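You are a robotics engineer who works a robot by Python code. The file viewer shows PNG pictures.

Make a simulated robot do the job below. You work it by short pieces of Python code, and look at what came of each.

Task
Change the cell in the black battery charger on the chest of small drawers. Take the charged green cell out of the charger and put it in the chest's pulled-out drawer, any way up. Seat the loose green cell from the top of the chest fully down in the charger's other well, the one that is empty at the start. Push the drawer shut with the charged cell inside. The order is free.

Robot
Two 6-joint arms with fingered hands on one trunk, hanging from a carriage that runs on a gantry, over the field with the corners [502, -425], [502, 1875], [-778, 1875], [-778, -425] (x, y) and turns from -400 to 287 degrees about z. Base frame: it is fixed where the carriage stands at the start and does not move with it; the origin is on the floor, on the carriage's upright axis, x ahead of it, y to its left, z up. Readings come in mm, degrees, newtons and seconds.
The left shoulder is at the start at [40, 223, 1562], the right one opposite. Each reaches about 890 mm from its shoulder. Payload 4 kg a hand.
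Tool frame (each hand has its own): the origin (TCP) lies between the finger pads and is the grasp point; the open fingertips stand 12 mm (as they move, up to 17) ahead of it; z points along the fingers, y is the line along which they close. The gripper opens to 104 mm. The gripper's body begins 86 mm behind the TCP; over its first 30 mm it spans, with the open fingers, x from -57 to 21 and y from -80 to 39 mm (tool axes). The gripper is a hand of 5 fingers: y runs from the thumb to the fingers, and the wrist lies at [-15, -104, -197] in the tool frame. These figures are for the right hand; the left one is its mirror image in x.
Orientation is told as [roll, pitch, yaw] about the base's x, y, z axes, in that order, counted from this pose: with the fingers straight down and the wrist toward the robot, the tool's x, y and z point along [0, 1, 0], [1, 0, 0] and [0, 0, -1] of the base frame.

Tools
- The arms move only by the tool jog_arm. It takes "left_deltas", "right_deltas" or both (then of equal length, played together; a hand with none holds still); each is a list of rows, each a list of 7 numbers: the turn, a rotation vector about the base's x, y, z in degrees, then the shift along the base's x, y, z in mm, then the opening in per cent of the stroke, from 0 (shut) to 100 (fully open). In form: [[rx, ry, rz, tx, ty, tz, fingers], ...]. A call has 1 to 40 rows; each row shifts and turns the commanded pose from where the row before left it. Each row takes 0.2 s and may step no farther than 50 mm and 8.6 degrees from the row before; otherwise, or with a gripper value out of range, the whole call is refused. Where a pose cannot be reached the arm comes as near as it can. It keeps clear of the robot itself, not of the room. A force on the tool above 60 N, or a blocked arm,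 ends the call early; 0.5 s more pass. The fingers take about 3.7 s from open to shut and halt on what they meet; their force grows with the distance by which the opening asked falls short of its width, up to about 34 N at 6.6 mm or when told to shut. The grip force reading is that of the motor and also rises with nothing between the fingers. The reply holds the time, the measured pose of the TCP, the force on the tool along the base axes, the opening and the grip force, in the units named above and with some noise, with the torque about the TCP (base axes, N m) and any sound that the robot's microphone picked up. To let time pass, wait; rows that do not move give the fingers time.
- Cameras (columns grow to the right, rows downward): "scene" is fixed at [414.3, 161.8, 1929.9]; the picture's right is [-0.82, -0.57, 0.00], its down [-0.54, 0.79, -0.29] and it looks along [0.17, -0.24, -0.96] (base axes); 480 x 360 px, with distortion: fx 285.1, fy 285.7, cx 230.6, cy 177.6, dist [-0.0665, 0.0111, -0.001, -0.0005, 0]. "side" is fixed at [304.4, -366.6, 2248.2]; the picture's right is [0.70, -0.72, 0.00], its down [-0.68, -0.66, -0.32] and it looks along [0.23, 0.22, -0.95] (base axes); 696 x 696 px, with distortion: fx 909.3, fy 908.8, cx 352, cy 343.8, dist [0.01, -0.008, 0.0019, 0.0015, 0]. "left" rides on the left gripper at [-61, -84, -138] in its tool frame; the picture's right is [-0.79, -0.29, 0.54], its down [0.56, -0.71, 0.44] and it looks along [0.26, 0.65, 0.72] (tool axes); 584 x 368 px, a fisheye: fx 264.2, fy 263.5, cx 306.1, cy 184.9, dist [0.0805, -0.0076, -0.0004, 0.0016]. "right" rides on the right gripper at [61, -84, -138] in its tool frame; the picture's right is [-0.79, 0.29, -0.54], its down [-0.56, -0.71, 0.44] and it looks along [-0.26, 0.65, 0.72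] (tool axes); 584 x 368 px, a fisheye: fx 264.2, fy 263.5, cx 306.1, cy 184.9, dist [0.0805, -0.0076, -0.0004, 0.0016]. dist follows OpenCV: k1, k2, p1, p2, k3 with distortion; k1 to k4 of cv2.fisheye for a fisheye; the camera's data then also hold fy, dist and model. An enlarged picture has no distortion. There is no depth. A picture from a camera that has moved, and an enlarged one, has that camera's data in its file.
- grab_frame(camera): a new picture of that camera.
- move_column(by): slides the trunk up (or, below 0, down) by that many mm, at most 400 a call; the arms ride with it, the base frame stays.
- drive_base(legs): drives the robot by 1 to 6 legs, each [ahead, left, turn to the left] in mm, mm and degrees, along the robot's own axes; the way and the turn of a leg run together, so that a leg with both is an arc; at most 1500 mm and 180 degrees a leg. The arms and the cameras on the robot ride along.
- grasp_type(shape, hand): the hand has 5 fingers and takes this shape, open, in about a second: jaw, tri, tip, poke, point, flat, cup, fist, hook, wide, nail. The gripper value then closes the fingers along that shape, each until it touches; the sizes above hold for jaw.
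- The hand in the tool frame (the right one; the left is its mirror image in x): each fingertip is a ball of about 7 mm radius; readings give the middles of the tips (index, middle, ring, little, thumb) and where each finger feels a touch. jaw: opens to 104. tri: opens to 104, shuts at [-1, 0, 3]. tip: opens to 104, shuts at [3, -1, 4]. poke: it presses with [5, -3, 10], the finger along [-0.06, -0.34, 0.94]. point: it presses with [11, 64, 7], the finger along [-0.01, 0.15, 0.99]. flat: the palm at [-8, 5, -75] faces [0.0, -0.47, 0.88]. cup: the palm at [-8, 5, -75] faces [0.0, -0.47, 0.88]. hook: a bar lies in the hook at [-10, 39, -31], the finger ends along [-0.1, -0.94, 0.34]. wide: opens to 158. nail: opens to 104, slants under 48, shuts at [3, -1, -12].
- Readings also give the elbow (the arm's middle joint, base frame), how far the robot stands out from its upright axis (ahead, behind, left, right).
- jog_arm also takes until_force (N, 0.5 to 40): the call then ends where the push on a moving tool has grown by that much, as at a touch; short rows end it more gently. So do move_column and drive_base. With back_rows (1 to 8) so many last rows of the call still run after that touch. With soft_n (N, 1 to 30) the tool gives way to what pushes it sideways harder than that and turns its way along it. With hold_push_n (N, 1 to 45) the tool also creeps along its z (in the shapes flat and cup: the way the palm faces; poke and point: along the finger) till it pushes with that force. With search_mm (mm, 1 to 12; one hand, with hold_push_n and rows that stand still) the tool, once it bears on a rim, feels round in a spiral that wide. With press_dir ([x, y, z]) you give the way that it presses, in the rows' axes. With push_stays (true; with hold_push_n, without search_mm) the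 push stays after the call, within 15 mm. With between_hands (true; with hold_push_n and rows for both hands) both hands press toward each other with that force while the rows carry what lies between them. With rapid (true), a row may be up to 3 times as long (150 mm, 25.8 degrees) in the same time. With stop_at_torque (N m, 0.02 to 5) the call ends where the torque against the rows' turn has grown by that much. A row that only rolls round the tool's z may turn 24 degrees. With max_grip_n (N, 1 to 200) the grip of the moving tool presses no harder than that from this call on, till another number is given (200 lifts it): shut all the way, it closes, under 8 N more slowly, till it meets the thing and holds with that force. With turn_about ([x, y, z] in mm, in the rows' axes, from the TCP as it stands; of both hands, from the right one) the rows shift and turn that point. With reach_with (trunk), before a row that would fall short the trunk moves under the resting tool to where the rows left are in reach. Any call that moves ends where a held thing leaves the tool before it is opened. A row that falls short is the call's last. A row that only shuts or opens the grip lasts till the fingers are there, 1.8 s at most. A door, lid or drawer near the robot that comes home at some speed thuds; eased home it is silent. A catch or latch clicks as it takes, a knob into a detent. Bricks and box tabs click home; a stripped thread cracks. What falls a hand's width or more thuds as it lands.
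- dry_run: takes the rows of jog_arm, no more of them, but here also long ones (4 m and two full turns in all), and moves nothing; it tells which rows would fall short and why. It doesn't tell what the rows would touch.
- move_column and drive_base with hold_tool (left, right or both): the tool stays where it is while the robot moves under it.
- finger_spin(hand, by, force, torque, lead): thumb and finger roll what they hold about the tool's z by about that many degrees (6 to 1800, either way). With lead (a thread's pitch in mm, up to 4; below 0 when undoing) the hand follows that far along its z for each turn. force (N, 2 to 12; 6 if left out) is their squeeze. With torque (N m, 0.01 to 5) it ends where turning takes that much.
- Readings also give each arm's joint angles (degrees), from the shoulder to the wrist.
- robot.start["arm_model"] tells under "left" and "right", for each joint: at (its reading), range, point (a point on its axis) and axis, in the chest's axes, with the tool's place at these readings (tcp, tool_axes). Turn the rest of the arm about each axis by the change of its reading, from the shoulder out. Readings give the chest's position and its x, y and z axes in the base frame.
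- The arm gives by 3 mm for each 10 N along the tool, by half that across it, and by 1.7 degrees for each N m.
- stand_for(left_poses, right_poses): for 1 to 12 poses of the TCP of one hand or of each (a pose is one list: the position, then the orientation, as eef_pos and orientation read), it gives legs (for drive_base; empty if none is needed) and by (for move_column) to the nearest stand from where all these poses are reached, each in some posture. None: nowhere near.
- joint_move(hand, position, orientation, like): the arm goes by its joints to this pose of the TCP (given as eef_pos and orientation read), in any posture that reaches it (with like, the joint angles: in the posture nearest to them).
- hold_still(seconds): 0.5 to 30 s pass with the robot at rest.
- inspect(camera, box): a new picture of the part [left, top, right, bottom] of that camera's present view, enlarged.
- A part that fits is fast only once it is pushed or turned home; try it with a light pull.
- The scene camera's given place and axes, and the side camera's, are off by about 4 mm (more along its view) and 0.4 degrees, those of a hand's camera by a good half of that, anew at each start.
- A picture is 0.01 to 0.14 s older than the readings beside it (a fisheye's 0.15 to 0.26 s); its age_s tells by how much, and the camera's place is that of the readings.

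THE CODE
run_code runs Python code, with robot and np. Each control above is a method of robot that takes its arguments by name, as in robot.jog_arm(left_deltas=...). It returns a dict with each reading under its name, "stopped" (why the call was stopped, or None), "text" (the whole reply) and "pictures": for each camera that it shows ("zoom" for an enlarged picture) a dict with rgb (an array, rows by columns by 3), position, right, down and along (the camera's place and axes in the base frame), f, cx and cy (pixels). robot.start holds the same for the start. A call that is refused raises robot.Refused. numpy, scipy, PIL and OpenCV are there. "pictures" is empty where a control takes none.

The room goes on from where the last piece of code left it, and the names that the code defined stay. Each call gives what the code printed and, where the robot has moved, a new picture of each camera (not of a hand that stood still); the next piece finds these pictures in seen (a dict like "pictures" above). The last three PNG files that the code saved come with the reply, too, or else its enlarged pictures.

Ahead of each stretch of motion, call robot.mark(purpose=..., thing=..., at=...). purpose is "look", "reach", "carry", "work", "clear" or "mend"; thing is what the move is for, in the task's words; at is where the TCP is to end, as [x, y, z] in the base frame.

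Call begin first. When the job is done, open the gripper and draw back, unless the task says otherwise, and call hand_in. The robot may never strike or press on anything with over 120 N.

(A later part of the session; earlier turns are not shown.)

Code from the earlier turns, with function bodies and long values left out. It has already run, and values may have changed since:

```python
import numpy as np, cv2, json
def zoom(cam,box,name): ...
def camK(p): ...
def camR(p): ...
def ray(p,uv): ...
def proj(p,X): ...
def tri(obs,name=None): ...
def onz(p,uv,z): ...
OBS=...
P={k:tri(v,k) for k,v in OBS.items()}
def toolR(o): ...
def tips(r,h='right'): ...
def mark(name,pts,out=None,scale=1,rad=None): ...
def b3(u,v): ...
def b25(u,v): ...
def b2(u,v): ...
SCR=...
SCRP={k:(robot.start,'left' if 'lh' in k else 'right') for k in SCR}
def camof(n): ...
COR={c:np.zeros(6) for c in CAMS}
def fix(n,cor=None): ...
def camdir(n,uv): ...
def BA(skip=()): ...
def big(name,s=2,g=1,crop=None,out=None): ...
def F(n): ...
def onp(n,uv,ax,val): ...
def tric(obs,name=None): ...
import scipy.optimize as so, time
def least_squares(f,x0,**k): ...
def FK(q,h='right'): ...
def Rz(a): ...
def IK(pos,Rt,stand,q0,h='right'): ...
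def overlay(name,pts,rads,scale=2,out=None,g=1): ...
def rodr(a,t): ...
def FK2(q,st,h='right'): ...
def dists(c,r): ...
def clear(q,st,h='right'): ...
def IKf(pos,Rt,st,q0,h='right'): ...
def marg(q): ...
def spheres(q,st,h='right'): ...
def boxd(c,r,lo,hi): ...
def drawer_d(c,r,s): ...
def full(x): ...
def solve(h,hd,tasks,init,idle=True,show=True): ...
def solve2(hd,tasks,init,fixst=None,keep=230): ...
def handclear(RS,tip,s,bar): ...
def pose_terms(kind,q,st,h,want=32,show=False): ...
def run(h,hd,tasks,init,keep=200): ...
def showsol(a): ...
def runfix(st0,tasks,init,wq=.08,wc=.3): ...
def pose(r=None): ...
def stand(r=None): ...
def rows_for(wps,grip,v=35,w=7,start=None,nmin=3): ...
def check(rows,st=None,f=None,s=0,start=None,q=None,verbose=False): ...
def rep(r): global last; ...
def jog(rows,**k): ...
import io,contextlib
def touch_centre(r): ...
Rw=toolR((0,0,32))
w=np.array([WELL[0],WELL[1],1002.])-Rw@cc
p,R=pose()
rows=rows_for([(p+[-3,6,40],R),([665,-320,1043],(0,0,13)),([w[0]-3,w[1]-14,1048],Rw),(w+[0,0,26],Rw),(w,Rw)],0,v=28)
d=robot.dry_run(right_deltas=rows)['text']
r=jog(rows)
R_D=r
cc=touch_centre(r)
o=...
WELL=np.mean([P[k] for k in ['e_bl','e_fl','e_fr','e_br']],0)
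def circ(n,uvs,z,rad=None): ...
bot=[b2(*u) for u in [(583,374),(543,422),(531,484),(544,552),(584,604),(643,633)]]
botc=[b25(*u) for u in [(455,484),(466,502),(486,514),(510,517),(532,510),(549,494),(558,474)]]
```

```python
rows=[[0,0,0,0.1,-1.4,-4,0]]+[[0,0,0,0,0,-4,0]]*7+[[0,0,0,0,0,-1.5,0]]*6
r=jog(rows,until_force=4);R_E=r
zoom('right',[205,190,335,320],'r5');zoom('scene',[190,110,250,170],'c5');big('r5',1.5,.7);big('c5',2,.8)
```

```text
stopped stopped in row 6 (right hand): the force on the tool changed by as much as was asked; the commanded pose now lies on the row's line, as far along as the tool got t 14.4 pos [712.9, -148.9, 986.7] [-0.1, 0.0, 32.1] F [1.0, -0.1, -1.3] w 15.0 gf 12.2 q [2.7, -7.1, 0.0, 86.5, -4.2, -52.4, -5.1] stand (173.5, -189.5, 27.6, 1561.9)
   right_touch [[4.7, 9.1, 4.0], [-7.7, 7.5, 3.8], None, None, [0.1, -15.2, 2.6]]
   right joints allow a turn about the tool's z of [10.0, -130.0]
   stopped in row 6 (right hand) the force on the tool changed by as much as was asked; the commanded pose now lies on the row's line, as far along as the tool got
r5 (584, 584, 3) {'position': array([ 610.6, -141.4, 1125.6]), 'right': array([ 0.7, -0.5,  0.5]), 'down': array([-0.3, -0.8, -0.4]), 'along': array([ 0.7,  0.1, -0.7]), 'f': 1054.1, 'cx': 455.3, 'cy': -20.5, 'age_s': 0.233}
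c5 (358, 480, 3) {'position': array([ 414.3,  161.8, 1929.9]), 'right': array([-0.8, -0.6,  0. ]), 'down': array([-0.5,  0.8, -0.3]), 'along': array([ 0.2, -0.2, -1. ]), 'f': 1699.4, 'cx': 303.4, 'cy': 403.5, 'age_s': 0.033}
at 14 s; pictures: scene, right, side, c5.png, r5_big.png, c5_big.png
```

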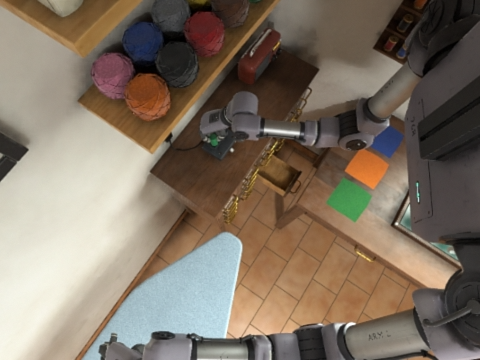

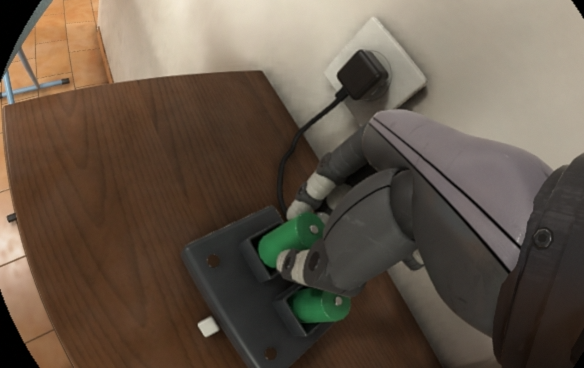

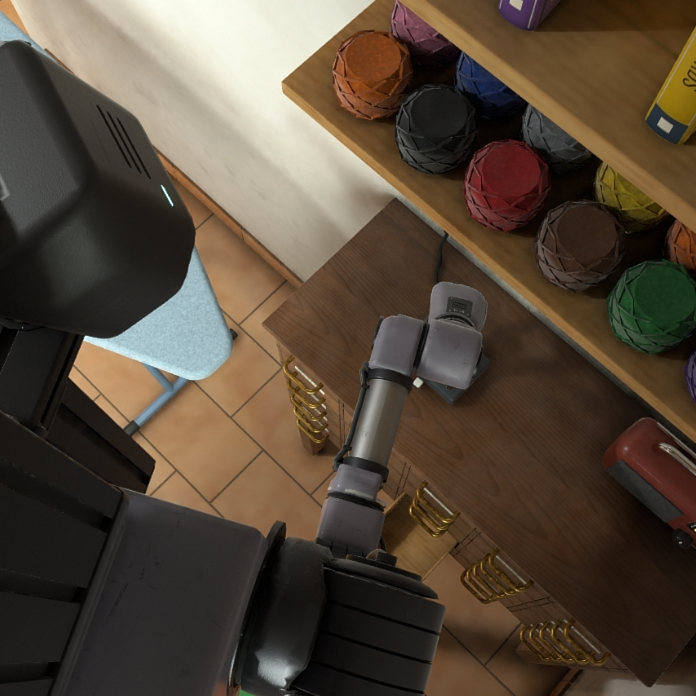

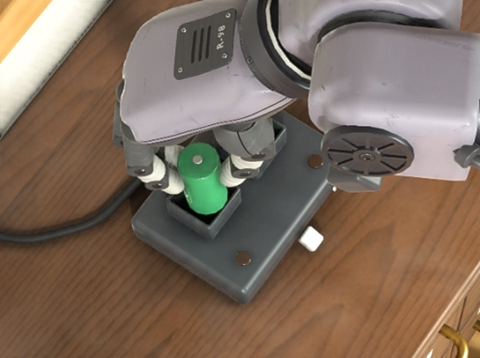

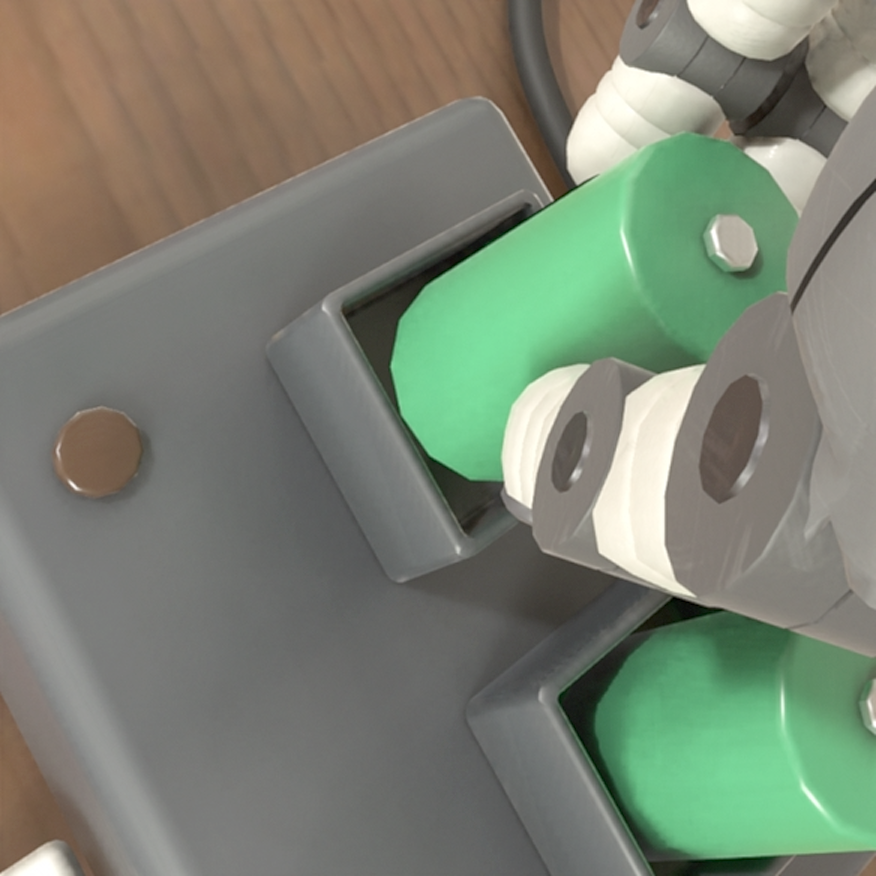

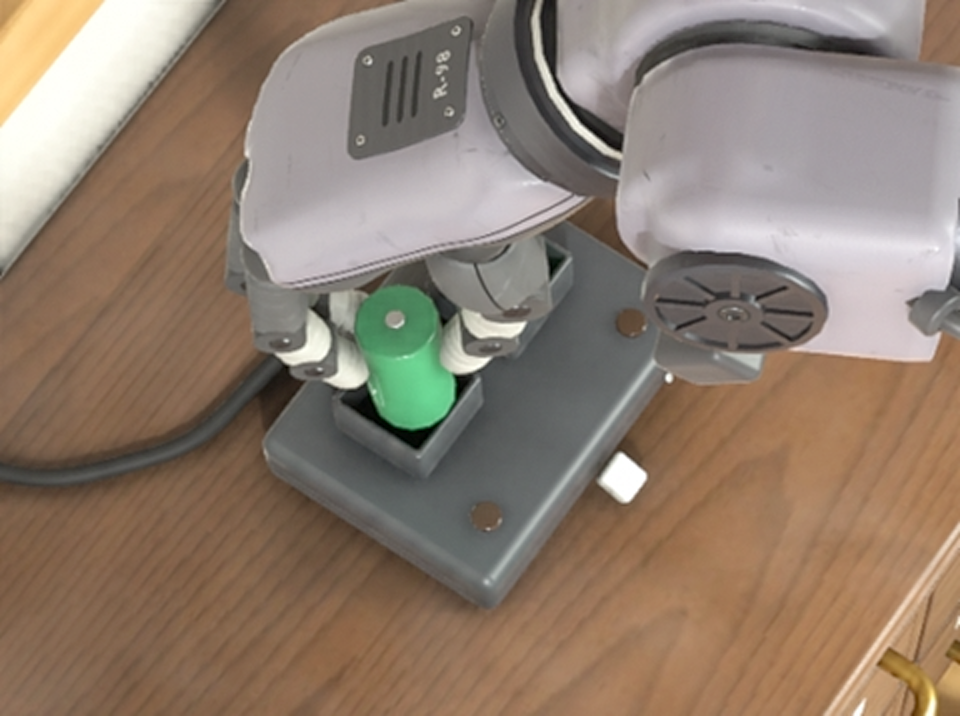

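```python
def b15(u,v): return ((u+.5)/1.5-.5,(v+.5)/1.5-.5)
h=tric({'r5':b15(734,241),'c5':b2(395,319)},'held nub')
bot=[b15(*u) for u in [(428,283),(399,321),(390,367),(401,418),(429,458),(472,481)]]
botc=[b2(*u) for u in [(373,403),(380,418),(394,427),(412,431),(432,426),(448,414),(456,398)]]
for dz in (50,51,52):
    z=h[2]-dz;print(z,circ('r5',bot,z),circ('c5',botc,z))
zr=WELL[2]
print('inner r5',[onp('r5',b15(*u),2,zr) for u in [(341,310),(468,537),(531,205)]],'led',onp('r5',b15(98,451),2,P['led1'][2]),P['led1'])
print('inner r4',[onp('r4',b2(*u),2,zr) for u in [(386,488),(538,772)]],'led',onp('r4',b2(85,666),2,P['led1'][2]))
print('inner side',[onp('s_ch',uv,2,zr) for uv in [(294,134),(216,208),(302,284),(376,206)]])
big('s_ch',4,1,crop=[190,110,400,320])
print(r['text'])
```

```text
held nub [ 710.8 -148.7 1007.4] [0.0, 0.0]
957.405898992273 (array([ 710.3, -148.6,   12.9]), np.float64(0.08846058861107942)) (array([ 708.1, -149.1,   13.3]), np.float64(0.2818410238898714))
956.405898992273 (array([ 710.9, -148.6,   13. ]), np.float64(0.08898818203674352)) (array([ 708.4, -149.4,   13.3]), np.float64(0.2821320201772419))
955.405898992273 (array([ 711.4, -148.6,   13. ]), np.float64(0.08951577632251428)) (array([ 708.7, -149.7,   13.3]), np.float64(0.28242304728190426))
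inner r5 [array([ 699.5, -133.3,  953.2]), array([ 699.7, -163.1,  953.2]), array([ 729.9, -133.3,  953.2])] led [ 674.2 -133.   935.1] [ 671.3 -134.8  935.1]
inner r4 [array([ 696.3, -135. ,  953.2]), array([ 695.9, -164.3,  953.2])] led [ 671.4 -134.9  935.1]
inner side [array([ 725.6, -135.7,  953.2]), array([ 696.4, -134.8,  953.2]), array([ 696.5, -164.9,  953.2]), array([ 725.7, -164.4,  953.2])]
time_s: 14.4
left_eef_pos: [499.4, 459.6, 1157.4]
left_orientation: [0.0, 0.0, 27.6]
left_wrist_force: [-0.6, -0.2, 0.0]
left_ft_torque: [0.01, 0.01, -0.02]
left_grip_width: 103.9
left_finger_force: 0.1
left_shape: jaw
left_fingertips: [[-10.9, 58.2, 4.3], [9.8, 59.2, 3.8], [31.4, 59.2, 0.5], [54.8, 55.2, -17.9], [-0.8, -58.7, 2.0]]
left_joint angles: [22.3, 23.1, 0.0, 86.6, 23.5, -72.1, -1.3]
left_elbow: [171.3, 215.5, 1280.9]
right_eef_pos: [712.9, -148.9, 986.7]
right_orientation: [-0.1, 0.0, 32.1]
right_wrist_force: [1.0, -0.1, -1.3]
right_ft_torque: [-0.02, -0.01, -0.01]
right_grip_width: 15.0
right_finger_force: 12.2
right_shape: tri
right_fingertips: [[6.6, 13.7, 4.3], [-9.7, 12.2, 5.1], [-27.2, -4.5, -65.4], [-43.0, -7.9, -71.1], [0.1, -20.7, 3.1]]
right_touch: [[4.7, 9.1, 4.0], [-7.7, 7.5, 3.8], -, -, [0.1, -15.2, 2.6]]
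right_joint angles: [2.7, -7.1, 0.0, 86.5, -4.2, -52.4, -5.1]
right_elbow: [332.4, -314.4, 1223.7]
right joints allow a turn about the tool's z of: [10.0, -130.0]
trunk travel left (down, up): [-735.0, 65.0]
robot x, y, heading: [175.6, -189.8, 27.6]
stands out: [668.0, 94.0, 487.0, 285.0]
chest position: [173.5, -189.5, 1561.9]
chest axes: [[0.886, 0.4637, 0.0], [-0.4637, 0.886, 0.0], [0.0, 0.0, 1.0]]
stopped in row 6 (right hand): the force on the tool changed by as much as was asked; the commanded pose now lies on the row's line, as far along as the tool got
at 14 s; pictures: s_ch_big.png
```

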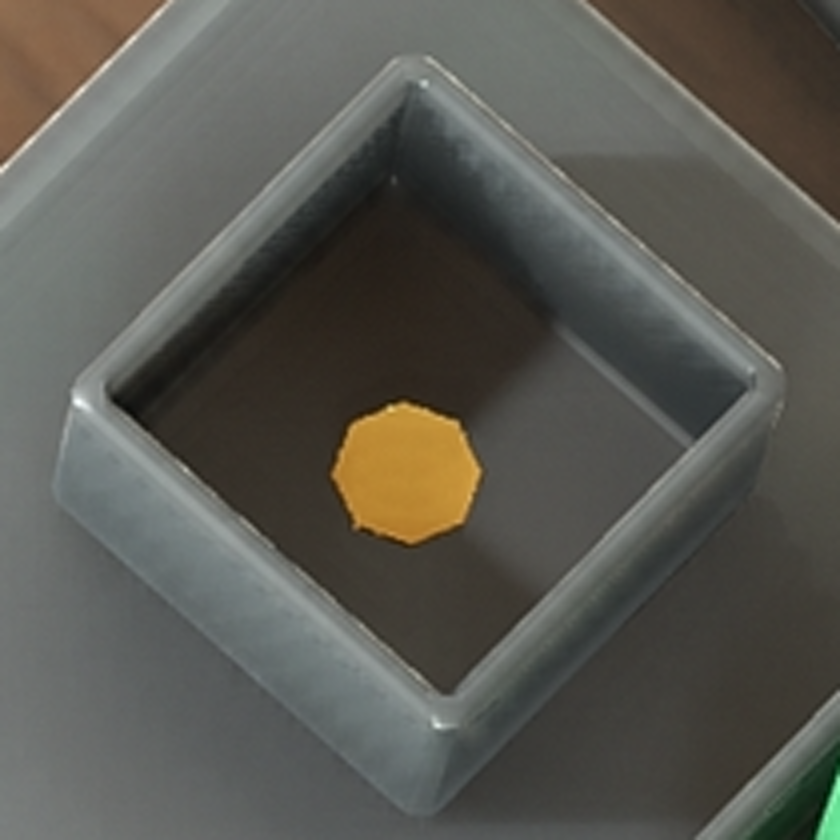

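```python
zoom('right',[175,195,355,368],'r6');big('r6',2,.7)
zoom('scene',[190,110,250,170],'c6');big('c6',7,.8,crop=[150,125,270,250])
big('c4',7,.8,crop=[150,125,270,250])
```

```text
r6 (584, 584, 3) {'position': array([ 610.6, -141.4, 1125.6]), 'right': array([ 0.7, -0.5,  0.5]), 'down': array([-0.3, -0.8, -0.4]), 'along': array([ 0.7,  0.1, -0.7]), 'f': 705.3, 'cx': 432.9, 'cy': -25.1, 'age_s': 0.233}
c6 (358, 480, 3) {'position': array([ 414.3,  161.8, 1929.9]), 'right': array([-0.8, -0.6,  0. ]), 'down': array([-0.5,  0.8, -0.3]), 'along': array([ 0.2, -0.2, -1. ]), 'f': 1699.4, 'cx': 303.4, 'cy': 403.5, 'age_s': 0.033}
at 14 s; pictures: c6.png, c6_big.png, c4_big.png
```

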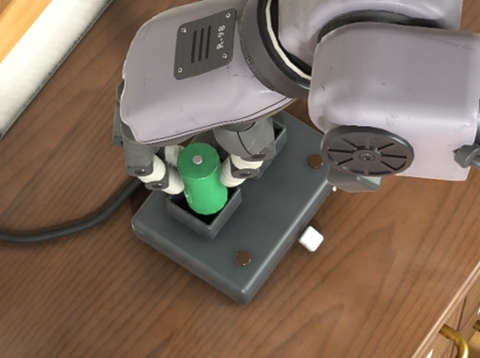

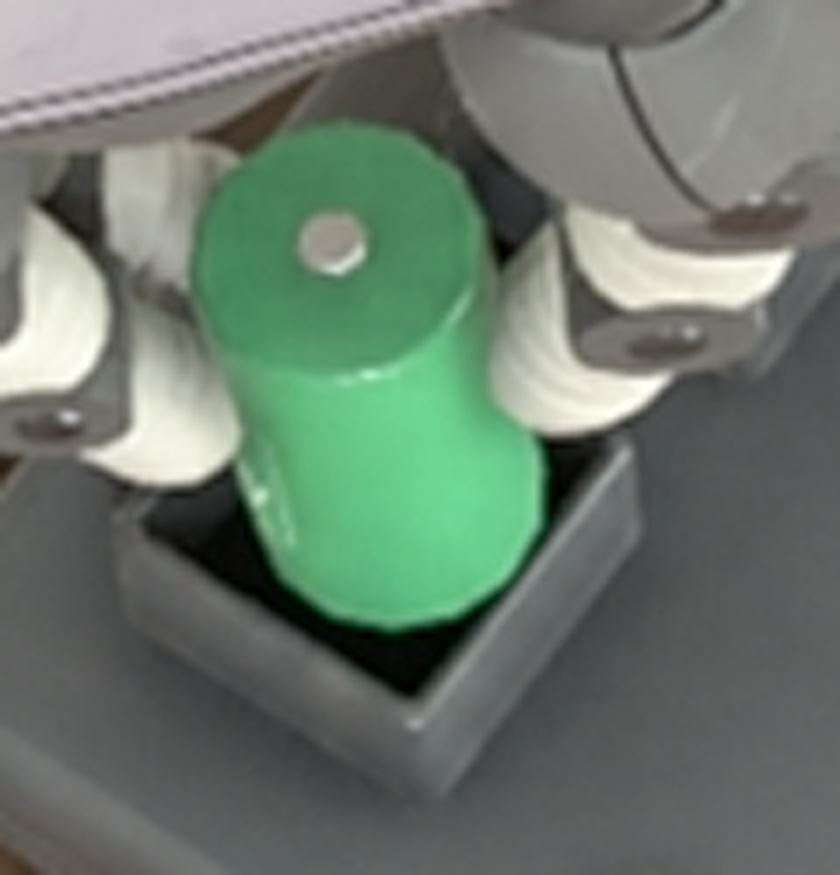

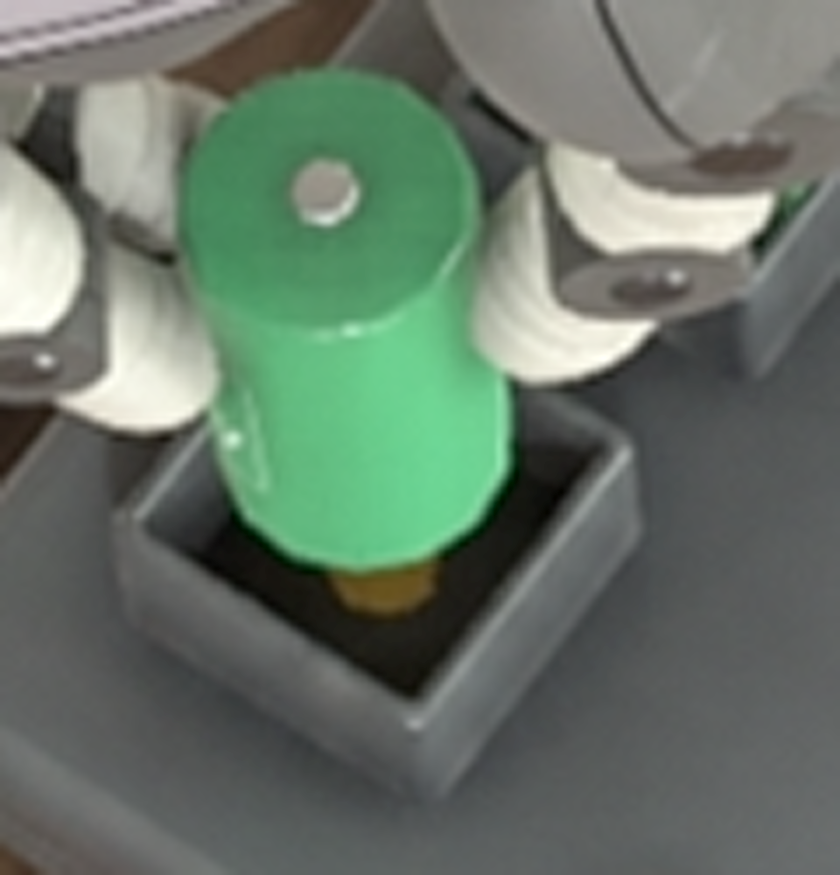

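View /workdir/runs/start0/r6_big.png

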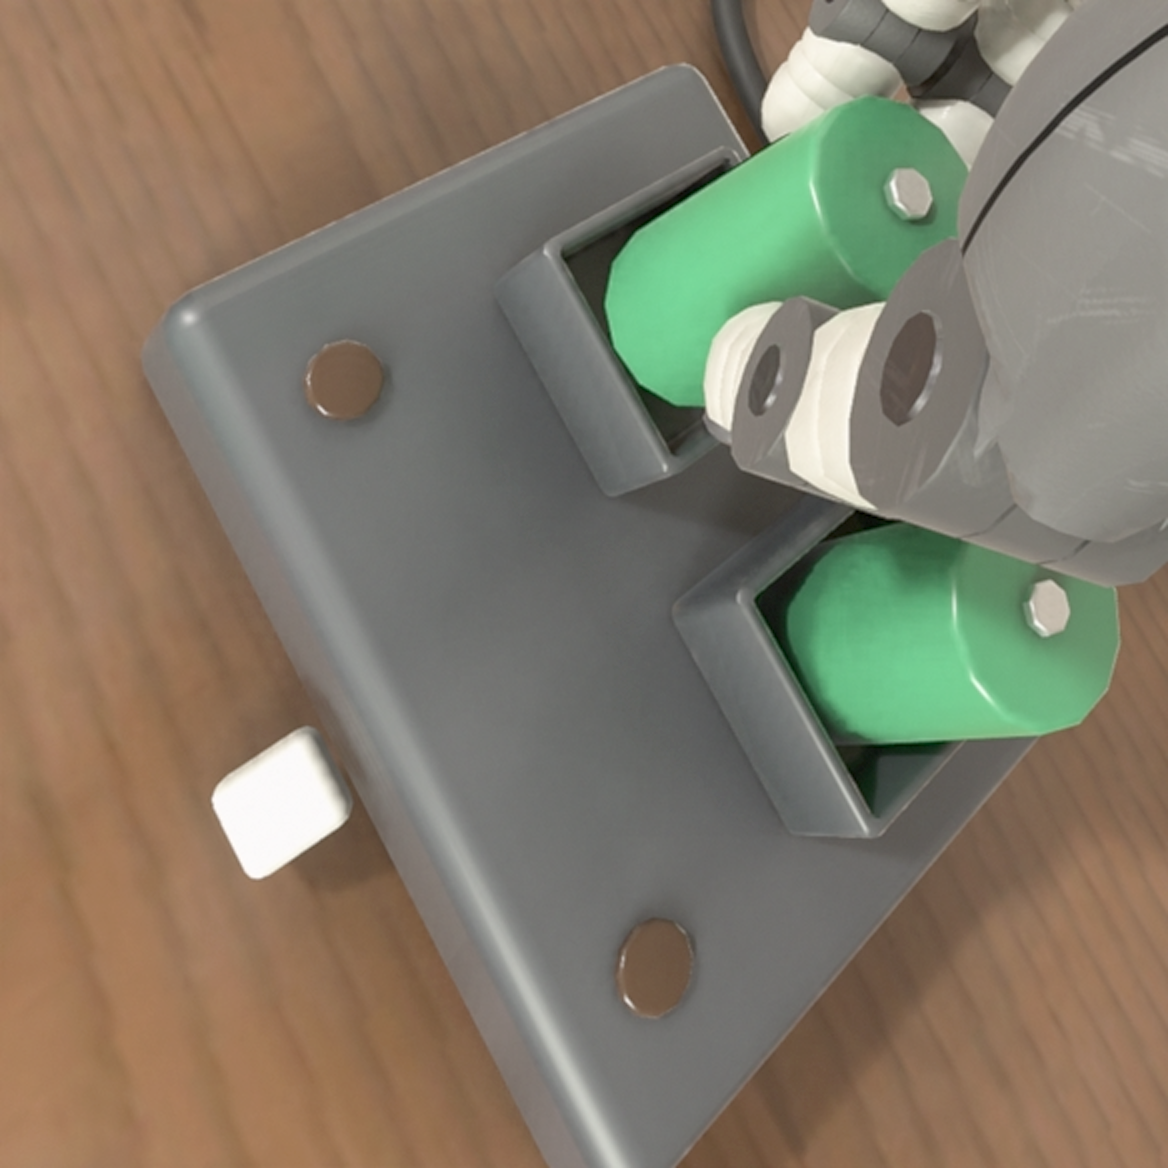

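```python
def pnp(n,obs):
    X=np.array([P[k] for k in obs]);U=np.array(list(obs.values()))
    def cam(x): c=dict(COR);c['right']=COR['right']+x;return fix(n,c)
    s=so.least_squares(lambda x:np.r_[(proj(cam(x),X)-U).ravel()/.8,x/[3,3,3,.4,.4,.4]],np.zeros(6))
    p=cam(s.x);print('shift',p['position']-fix(n)['position'],'rot',s.x[3:].round(2),'res',np.abs(s.fun[:-6]).max().round(1));return p
def tri2(pairs):
    A=np.zeros((3,3));b=np.zeros(3)
    for p,uv in pairs:
        o,d=ray(p,uv);M=np.eye(3)-np.outer(d,d);A+=M;b+=M@o
    return np.linalg.solve(A,b)
def circp(p,uvs,z,rad=None):
    Q=np.array([onz(p,uv,z)[:2] for uv in uvs])
    s=so.least_squares(lambda x:np.linalg.norm(Q-x[:2],axis=1)-(rad or x[2]),np.r_[WELL[:2],12.5]);return s.x
p6=pnp('r6',{k:b2(*v) for k,v in {'led1':(344,379),'led2':(657,967),'nub':(1049,607),'e_fl':(553,249),'e_fr':(671,466),'f_fl':(747,595),'f_fr':(875,829),'e_bl':(728,151)}.items()})
c7=lambda u,v:((u+.5)/7-.5+150,(v+.5)/7-.5+125)
h=tri2([(p6,b2(911,193)),(fix('c6'),c7(332,240))]);print('nub',h)
bot=[b2(*u) for u in [(639,230),(614,262),(606,304),(615,349),(641,386),(678,407)]]
botc=[c7(*u) for u in [(272,570),(322,615),(385,633),(455,622),(512,582),(545,520),(548,465)]]
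for dz in (50,51,52,53):
    z=h[2]-dz;print(z.round(1),circp(p6,bot,z),circp(fix('c6'),botc,z))
print('before',tric({'r4':b2(965,332),'c4':c7(325,190)}),circp(fix('c4'),[c7(*u) for u in [(240,512),(292,555),(355,571),(425,560),(480,522),(512,462),(513,400)]],968.5))
```

```text
shift [-4.   0.7 -2.3] rot [ 0.4 -0.7  0.2] res 3.0
nub [ 713.2 -150.8  999.8]
949.8 [ 711.3 -150.7   13.4] [ 710.5 -151.7   13.4]
948.8 [ 711.9 -150.8   13.5] [ 710.8 -152.1   13.4]
947.8 [ 712.5 -150.8   13.6] [ 711.1 -152.4   13.4]
946.8 [ 713.1 -150.9   13.7] [ 711.4 -152.7   13.5]
before [ 710.5 -148.4 1019.6] [ 710.5 -148.7   13.2]
at 14 s; pictures: none, as the robot has not moved
```

```python
robot.mark(purpose='carry',thing='loose green cell',at=[714.5,-148.5,968])
rows=[[0,0,0,1.0,.3,.6,0],[0,0,0,.9,.3,0,0],[0,0,0,0,0,-2,0],[0,0,0,0,0,-2,0],[0,0,0,0,0,-2.5,0]]+[[0,0,0,-.2,-.1,-3,0]]*3+[[0,0,0,0,0,-1.5,0]]*6
r=jog(rows,until_force=4);R_F=r
zoom('right',[175,195,355,368],'r7');zoom('scene',[190,110,250,170],'c7');big('r7',1.5,.7);big('c7',7,.8,crop=[150,125,270,250])
```

```text
stopped stopped in row 11 (right hand): the force on the tool changed by as much as was asked; the commanded pose now lies on the row's line, as far along as the tool got t 17.1 pos [713.9, -150.3, 973.4] [-0.1, -0.1, 32.1] F [0.9, 0.1, 1.0] w 15.2 gf 12.3 q [3.1, -6.7, 0.0, 83.3, -3.9, -49.5, -4.8] stand (173.6, -189.4, 27.6, 1561.9)
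   right_touch [[5.1, 10.6, 4.3], [-6.9, 7.7, 3.5], None, None, [1.5, -15.6, 4.1]]
   right joints allow a turn about the tool's z of [20.0, -120.0]
   stopped in row 11 (right hand) the force on the tool changed by as much as was asked; the commanded pose now lies on the row's line, as far along as the tool got
r7 (584, 584, 3) {'position': array([ 610.3, -142.2, 1109.8]), 'right': array([ 0.7, -0.5,  0.5]), 'down': array([-0.3, -0.8, -0.4]), 'along': array([ 0.7,  0.1, -0.7]), 'f': 705.3, 'cx': 432.9, 'cy': -25.1, 'age_s': 0.239}
c7 (358, 480, 3) {'position': array([ 414.3,  161.8, 1929.9]), 'right': array([-0.8, -0.6,  0. ]), 'down': array([-0.5,  0.8, -0.3]), 'along': array([ 0.2, -0.2, -1. ]), 'f': 1699.4, 'cx': 303.4, 'cy': 403.5, 'age_s': 0.039}
at 17 s; pictures: scene, right, side, c7.png, r7_big.png, c7_big.png
```

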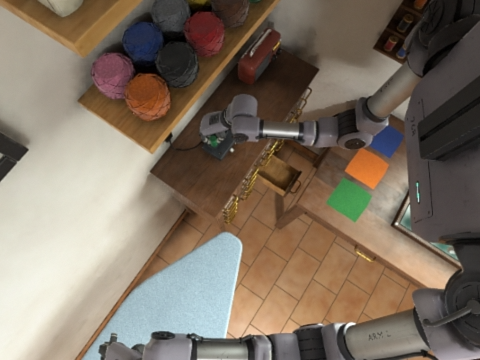

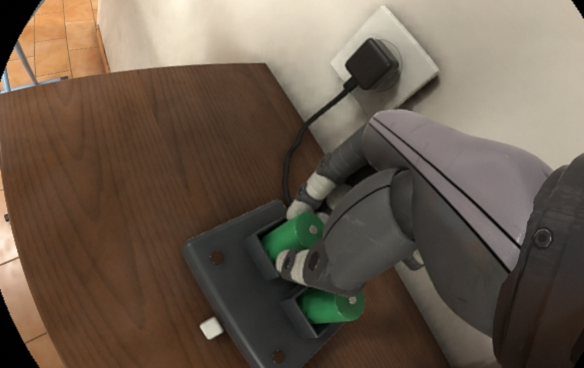

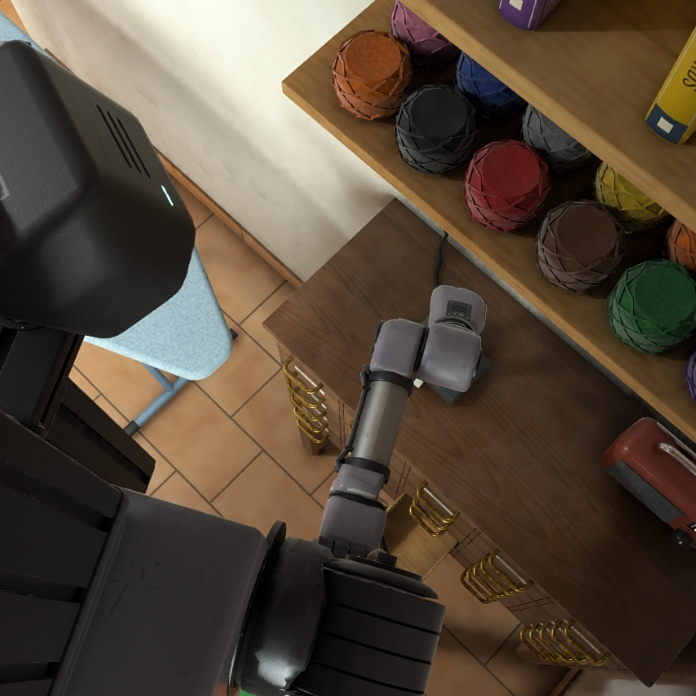

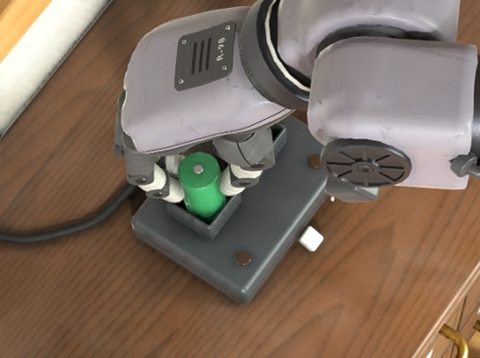

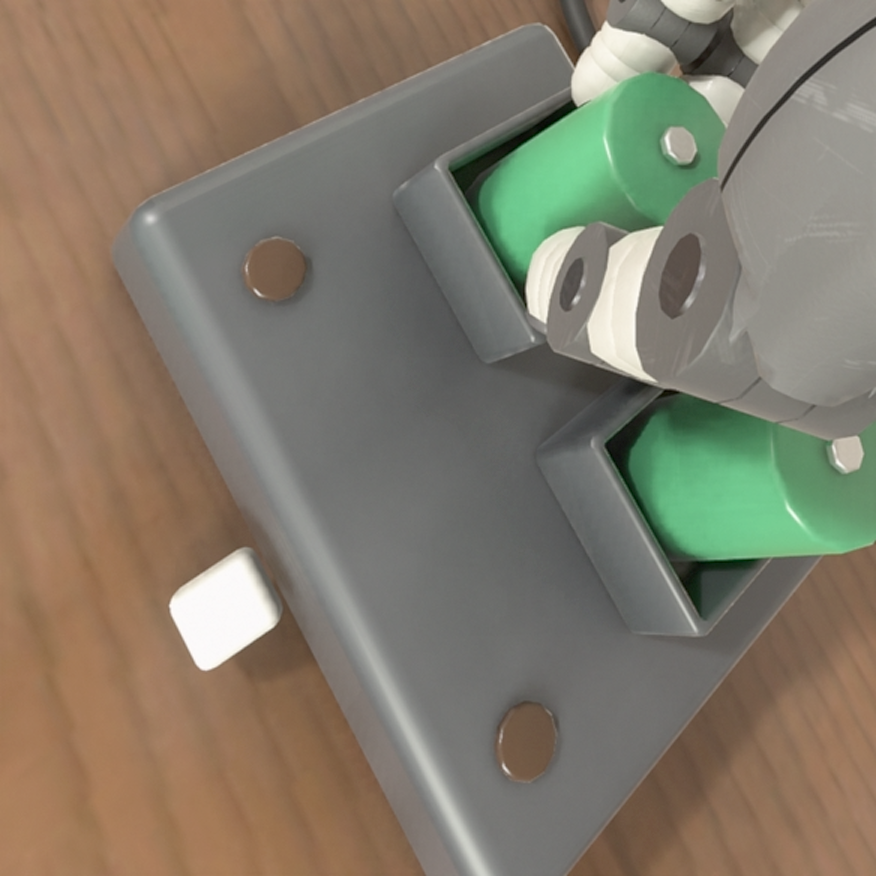

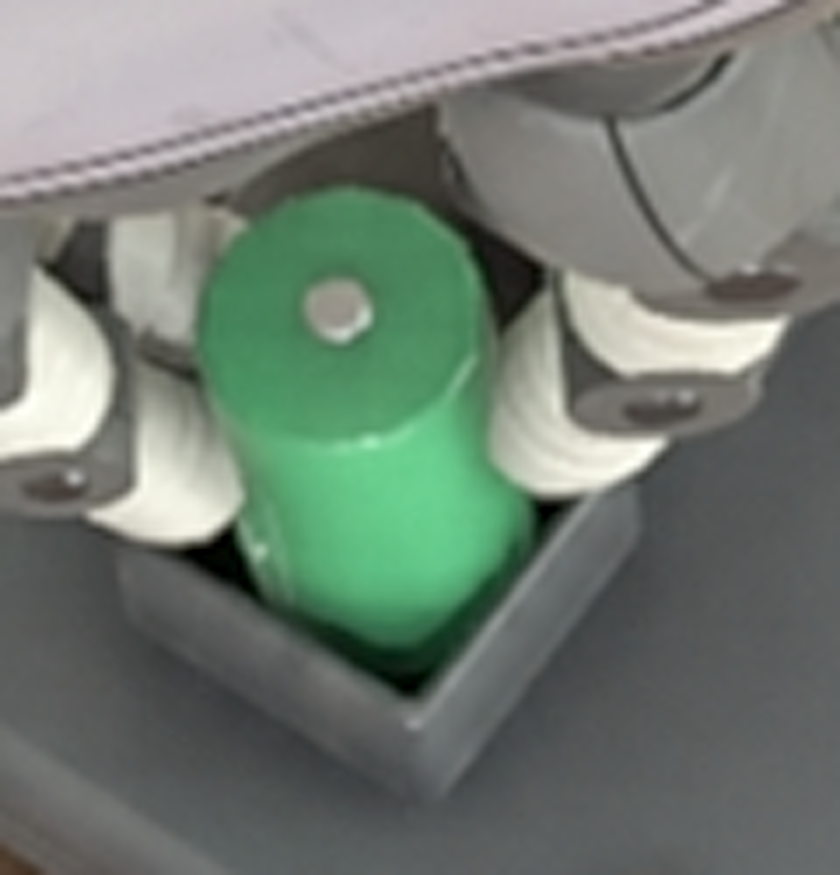

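```python
zn=P['nub'][2]
a=onp('c7',c7(338,310),2,zn);b=onp('r7',b15(681,145),2,zn);c=onp('r7',b15(848,454),2,zn);print(a,b,c,P['nub'])
assert np.linalg.norm(a[:2]-WELL[:2])<3.5
robot.mark(purpose='clear',thing='loose green cell',at=[713,-150,1008])
r=jog([[0,0,0,0,0,0,48]])
zoom('scene',[190,110,250,170],'c8');big('c8',7,.8,crop=[150,125,270,250])
zoom('right',[175,195,375,368],'r8');big('r8',2,.7)
```

```text
[ 714.1 -151.4  984.7] [ 716.1 -149.9  984.7] [ 713.5 -199.8  984.7] [ 711.6 -199.5  984.7]
stopped None t 18.7 pos [713.7, -150.4, 973.1] [-0.1, 0.0, 32.1] F [-0.1, 0.0, -0.2] w 48.7 gf 0.1 q [3.1, -6.7, 0.0, 83.2, -3.9, -49.5, -4.8] stand (173.5, -189.5, 27.6, 1562.0)
   left_mean force [0.08, 0.09, 0.05]
   right_mean force [-0.02, -0.08, 0.27]
   right joints allow a turn about the tool's z of [20.0, -120.0]
c8 (358, 480, 3) {'position': array([ 414.3,  161.8, 1929.9]), 'right': array([-0.8, -0.6,  0. ]), 'down': array([-0.5,  0.8, -0.3]), 'along': array([ 0.2, -0.2, -1. ]), 'f': 1699.4, 'cx': 303.4, 'cy': 403.5, 'age_s': 0.037}
r8 (584, 584, 3) {'position': array([ 610.3, -142.3, 1109.6]), 'right': array([ 0.7, -0.5,  0.5]), 'down': array([-0.3, -0.8, -0.4]), 'along': array([ 0.7,  0.1, -0.7]), 'f': 635.7, 'cx': 390.1, 'cy': 6.2, 'age_s': 0.237}
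at 19 s; pictures: scene, right, side, c8_big.png, r8.png, r8_big.png
```

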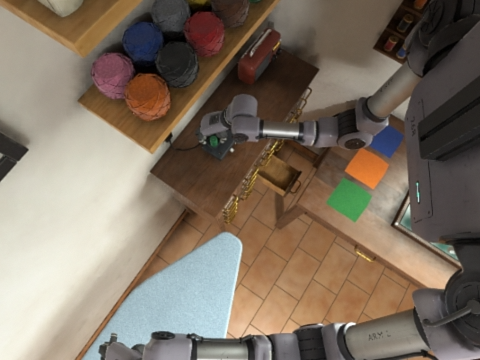

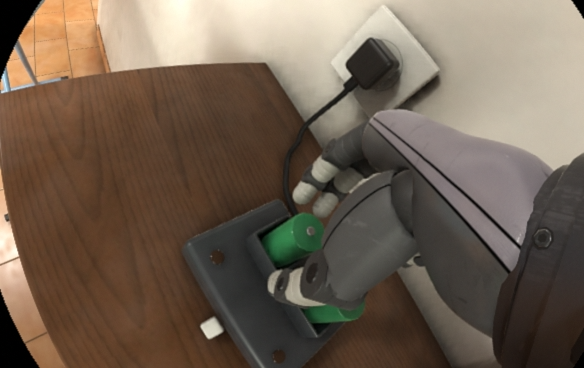

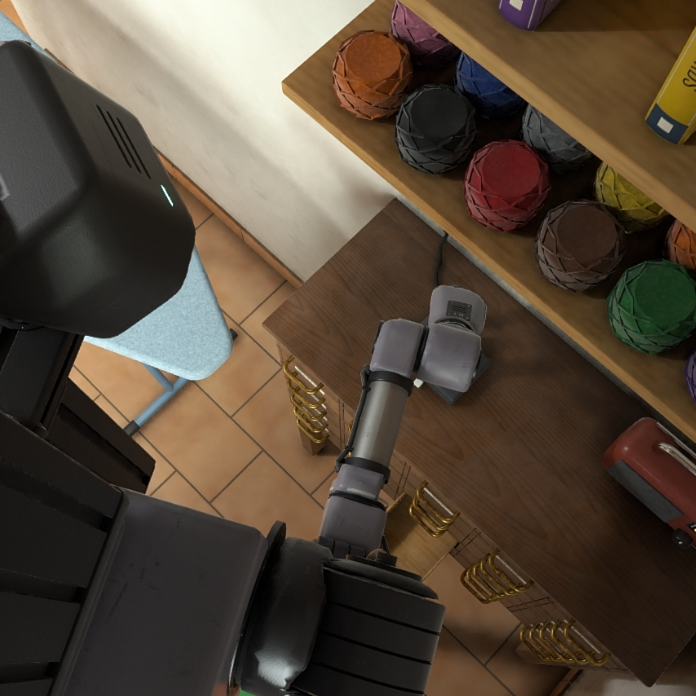

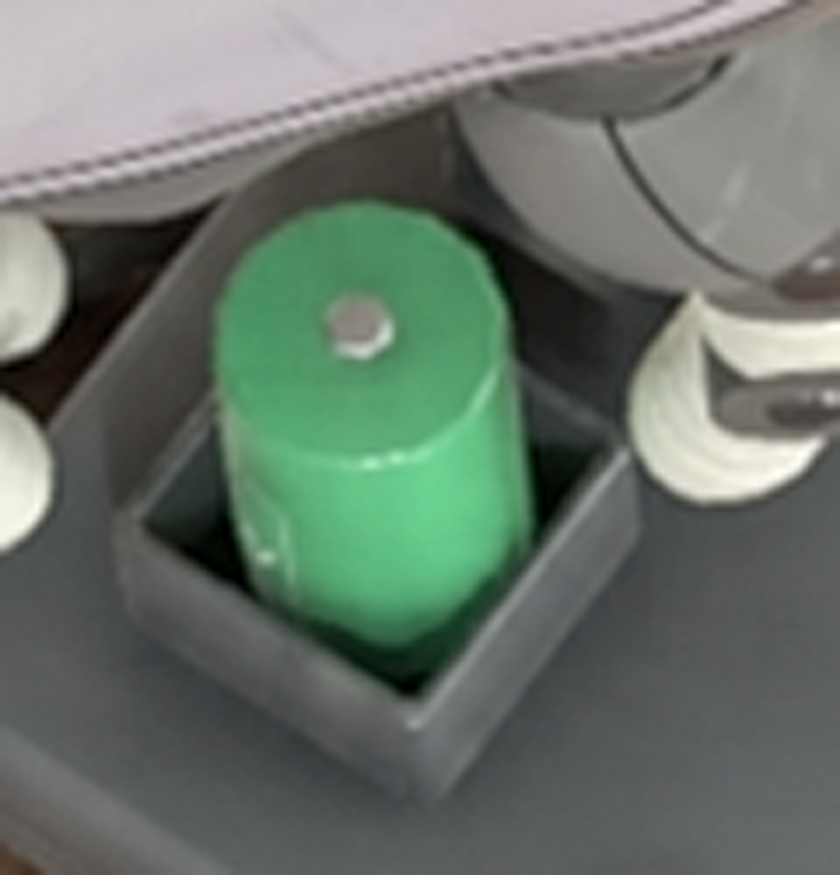

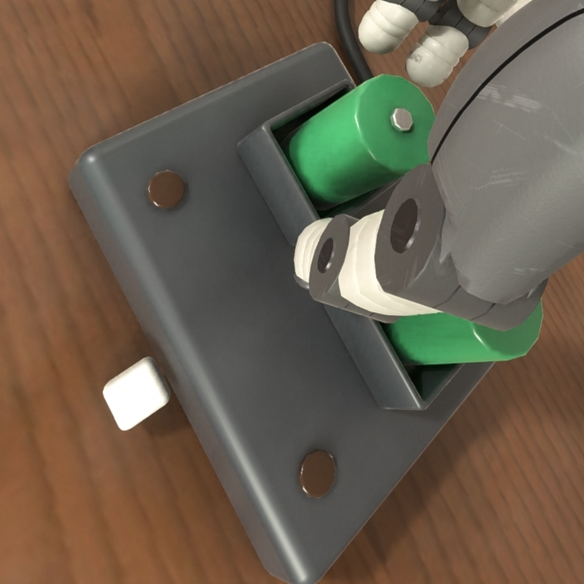

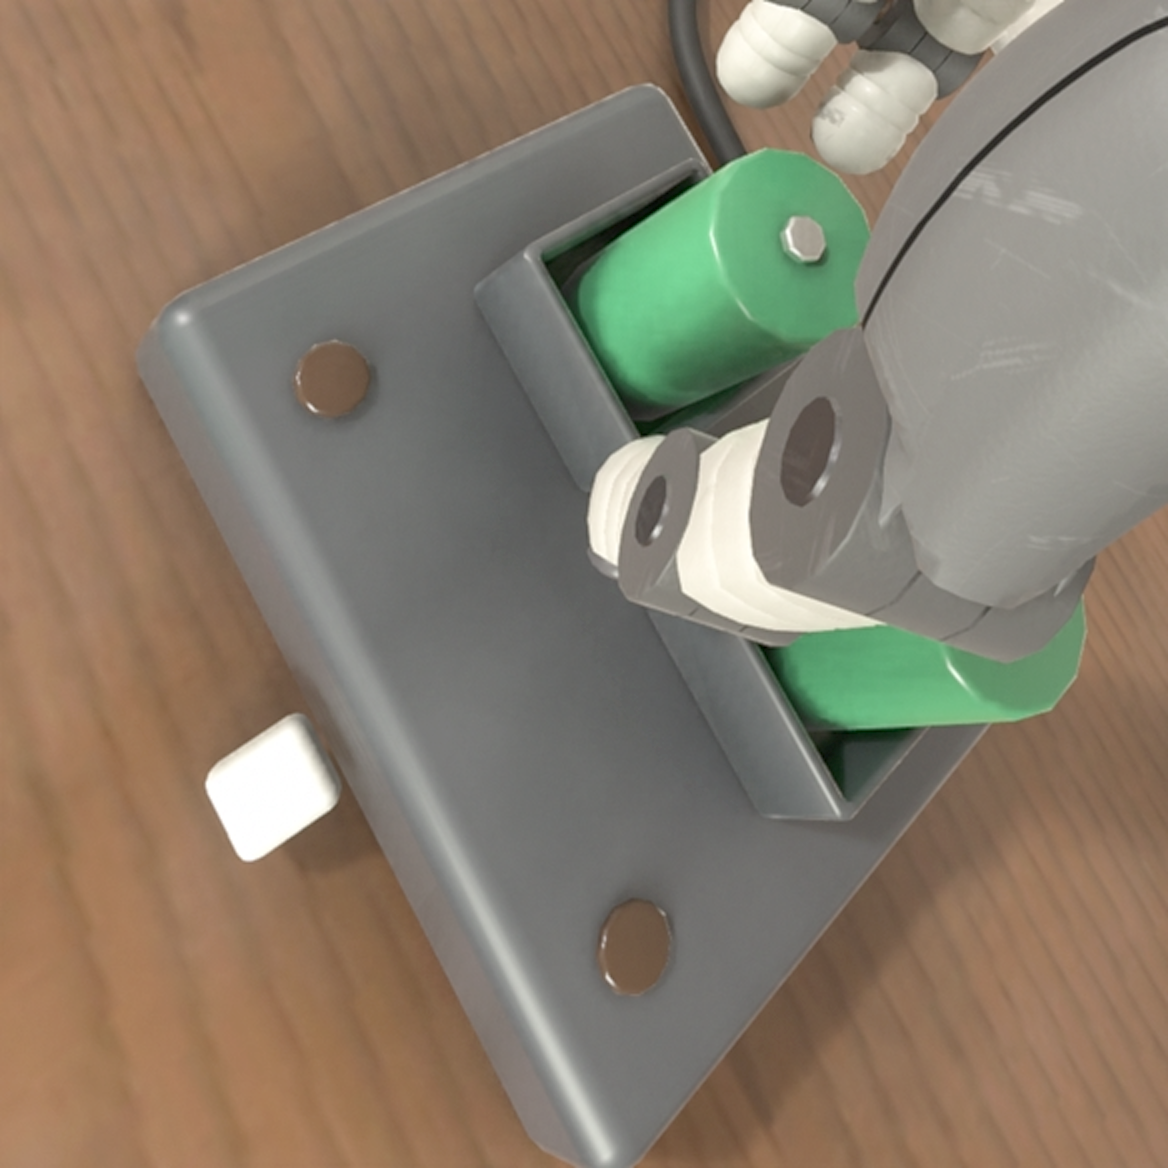

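```python
a=onp('c8',c7(358,326),2,zn);b=onp('r8',b2(806,237),2,zn);print(a,b)
p,R=pose();Rg=toolR((0,0,32));g=np.array([P['nub'][0],P['nub'][1],975.5])-Rg@[-.8,-2,0];print(g)
rows=rows_for([([p[0],p[1],1000],Rg),([p[0],p[1]-14,1012],Rg),([g[0],g[1]+14,1012],Rg),([g[0],g[1],1000],Rg),(g,Rg)],48,v=11)
check(rows);d=robot.dry_run(right_deltas=rows)['text'];assert d.startswith('every'),d
robot.mark(purpose='reach',thing='charged green cell',at=g.tolist())
r=jog(rows)
zoom('right',[175,140,375,340],'r9');overlay('r9',[P['nub'],a,pose()[0]+pose()[1]@[-.8,-2,-11]],[3,3,0],2,g=.7)
```

```text
[ 711.8 -151.2  984.7] [ 713.6 -149.7  984.7]
[ 712.8 -197.7  975.5]
12 rows; worst (105, 'k3', 'wall', 4) fingers 54 end [ 712.8 -197.7  975.5] [ -1.  -1.   0.  89.   3. -51.  -6.]
stopped None t 21.4 pos [713.1, -196.3, 974.2] [-0.1, 0.1, 32.1] F [-0.5, 0.1, -0.6] w 49.4 gf 0.0 q [-0.8, -1.1, 0.0, 88.7, 2.2, -51.1, -5.7] stand (173.5, -189.4, 27.6, 1562.0)
   right joints allow a turn about the tool's z of [50.0, -140.0]
r9 (584, 584, 3) {'position': array([ 608.7, -190.1, 1112.1]), 'right': array([ 0.7, -0.5,  0.5]), 'down': array([-0.3, -0.8, -0.4]), 'along': array([ 0.7,  0.1, -0.7]), 'f': 663.8, 'cx': 389.8, 'cy': 121.5, 'age_s': 0.223}
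at 21 s; pictures: scene, right, side, r9.png, r9_m.png
```

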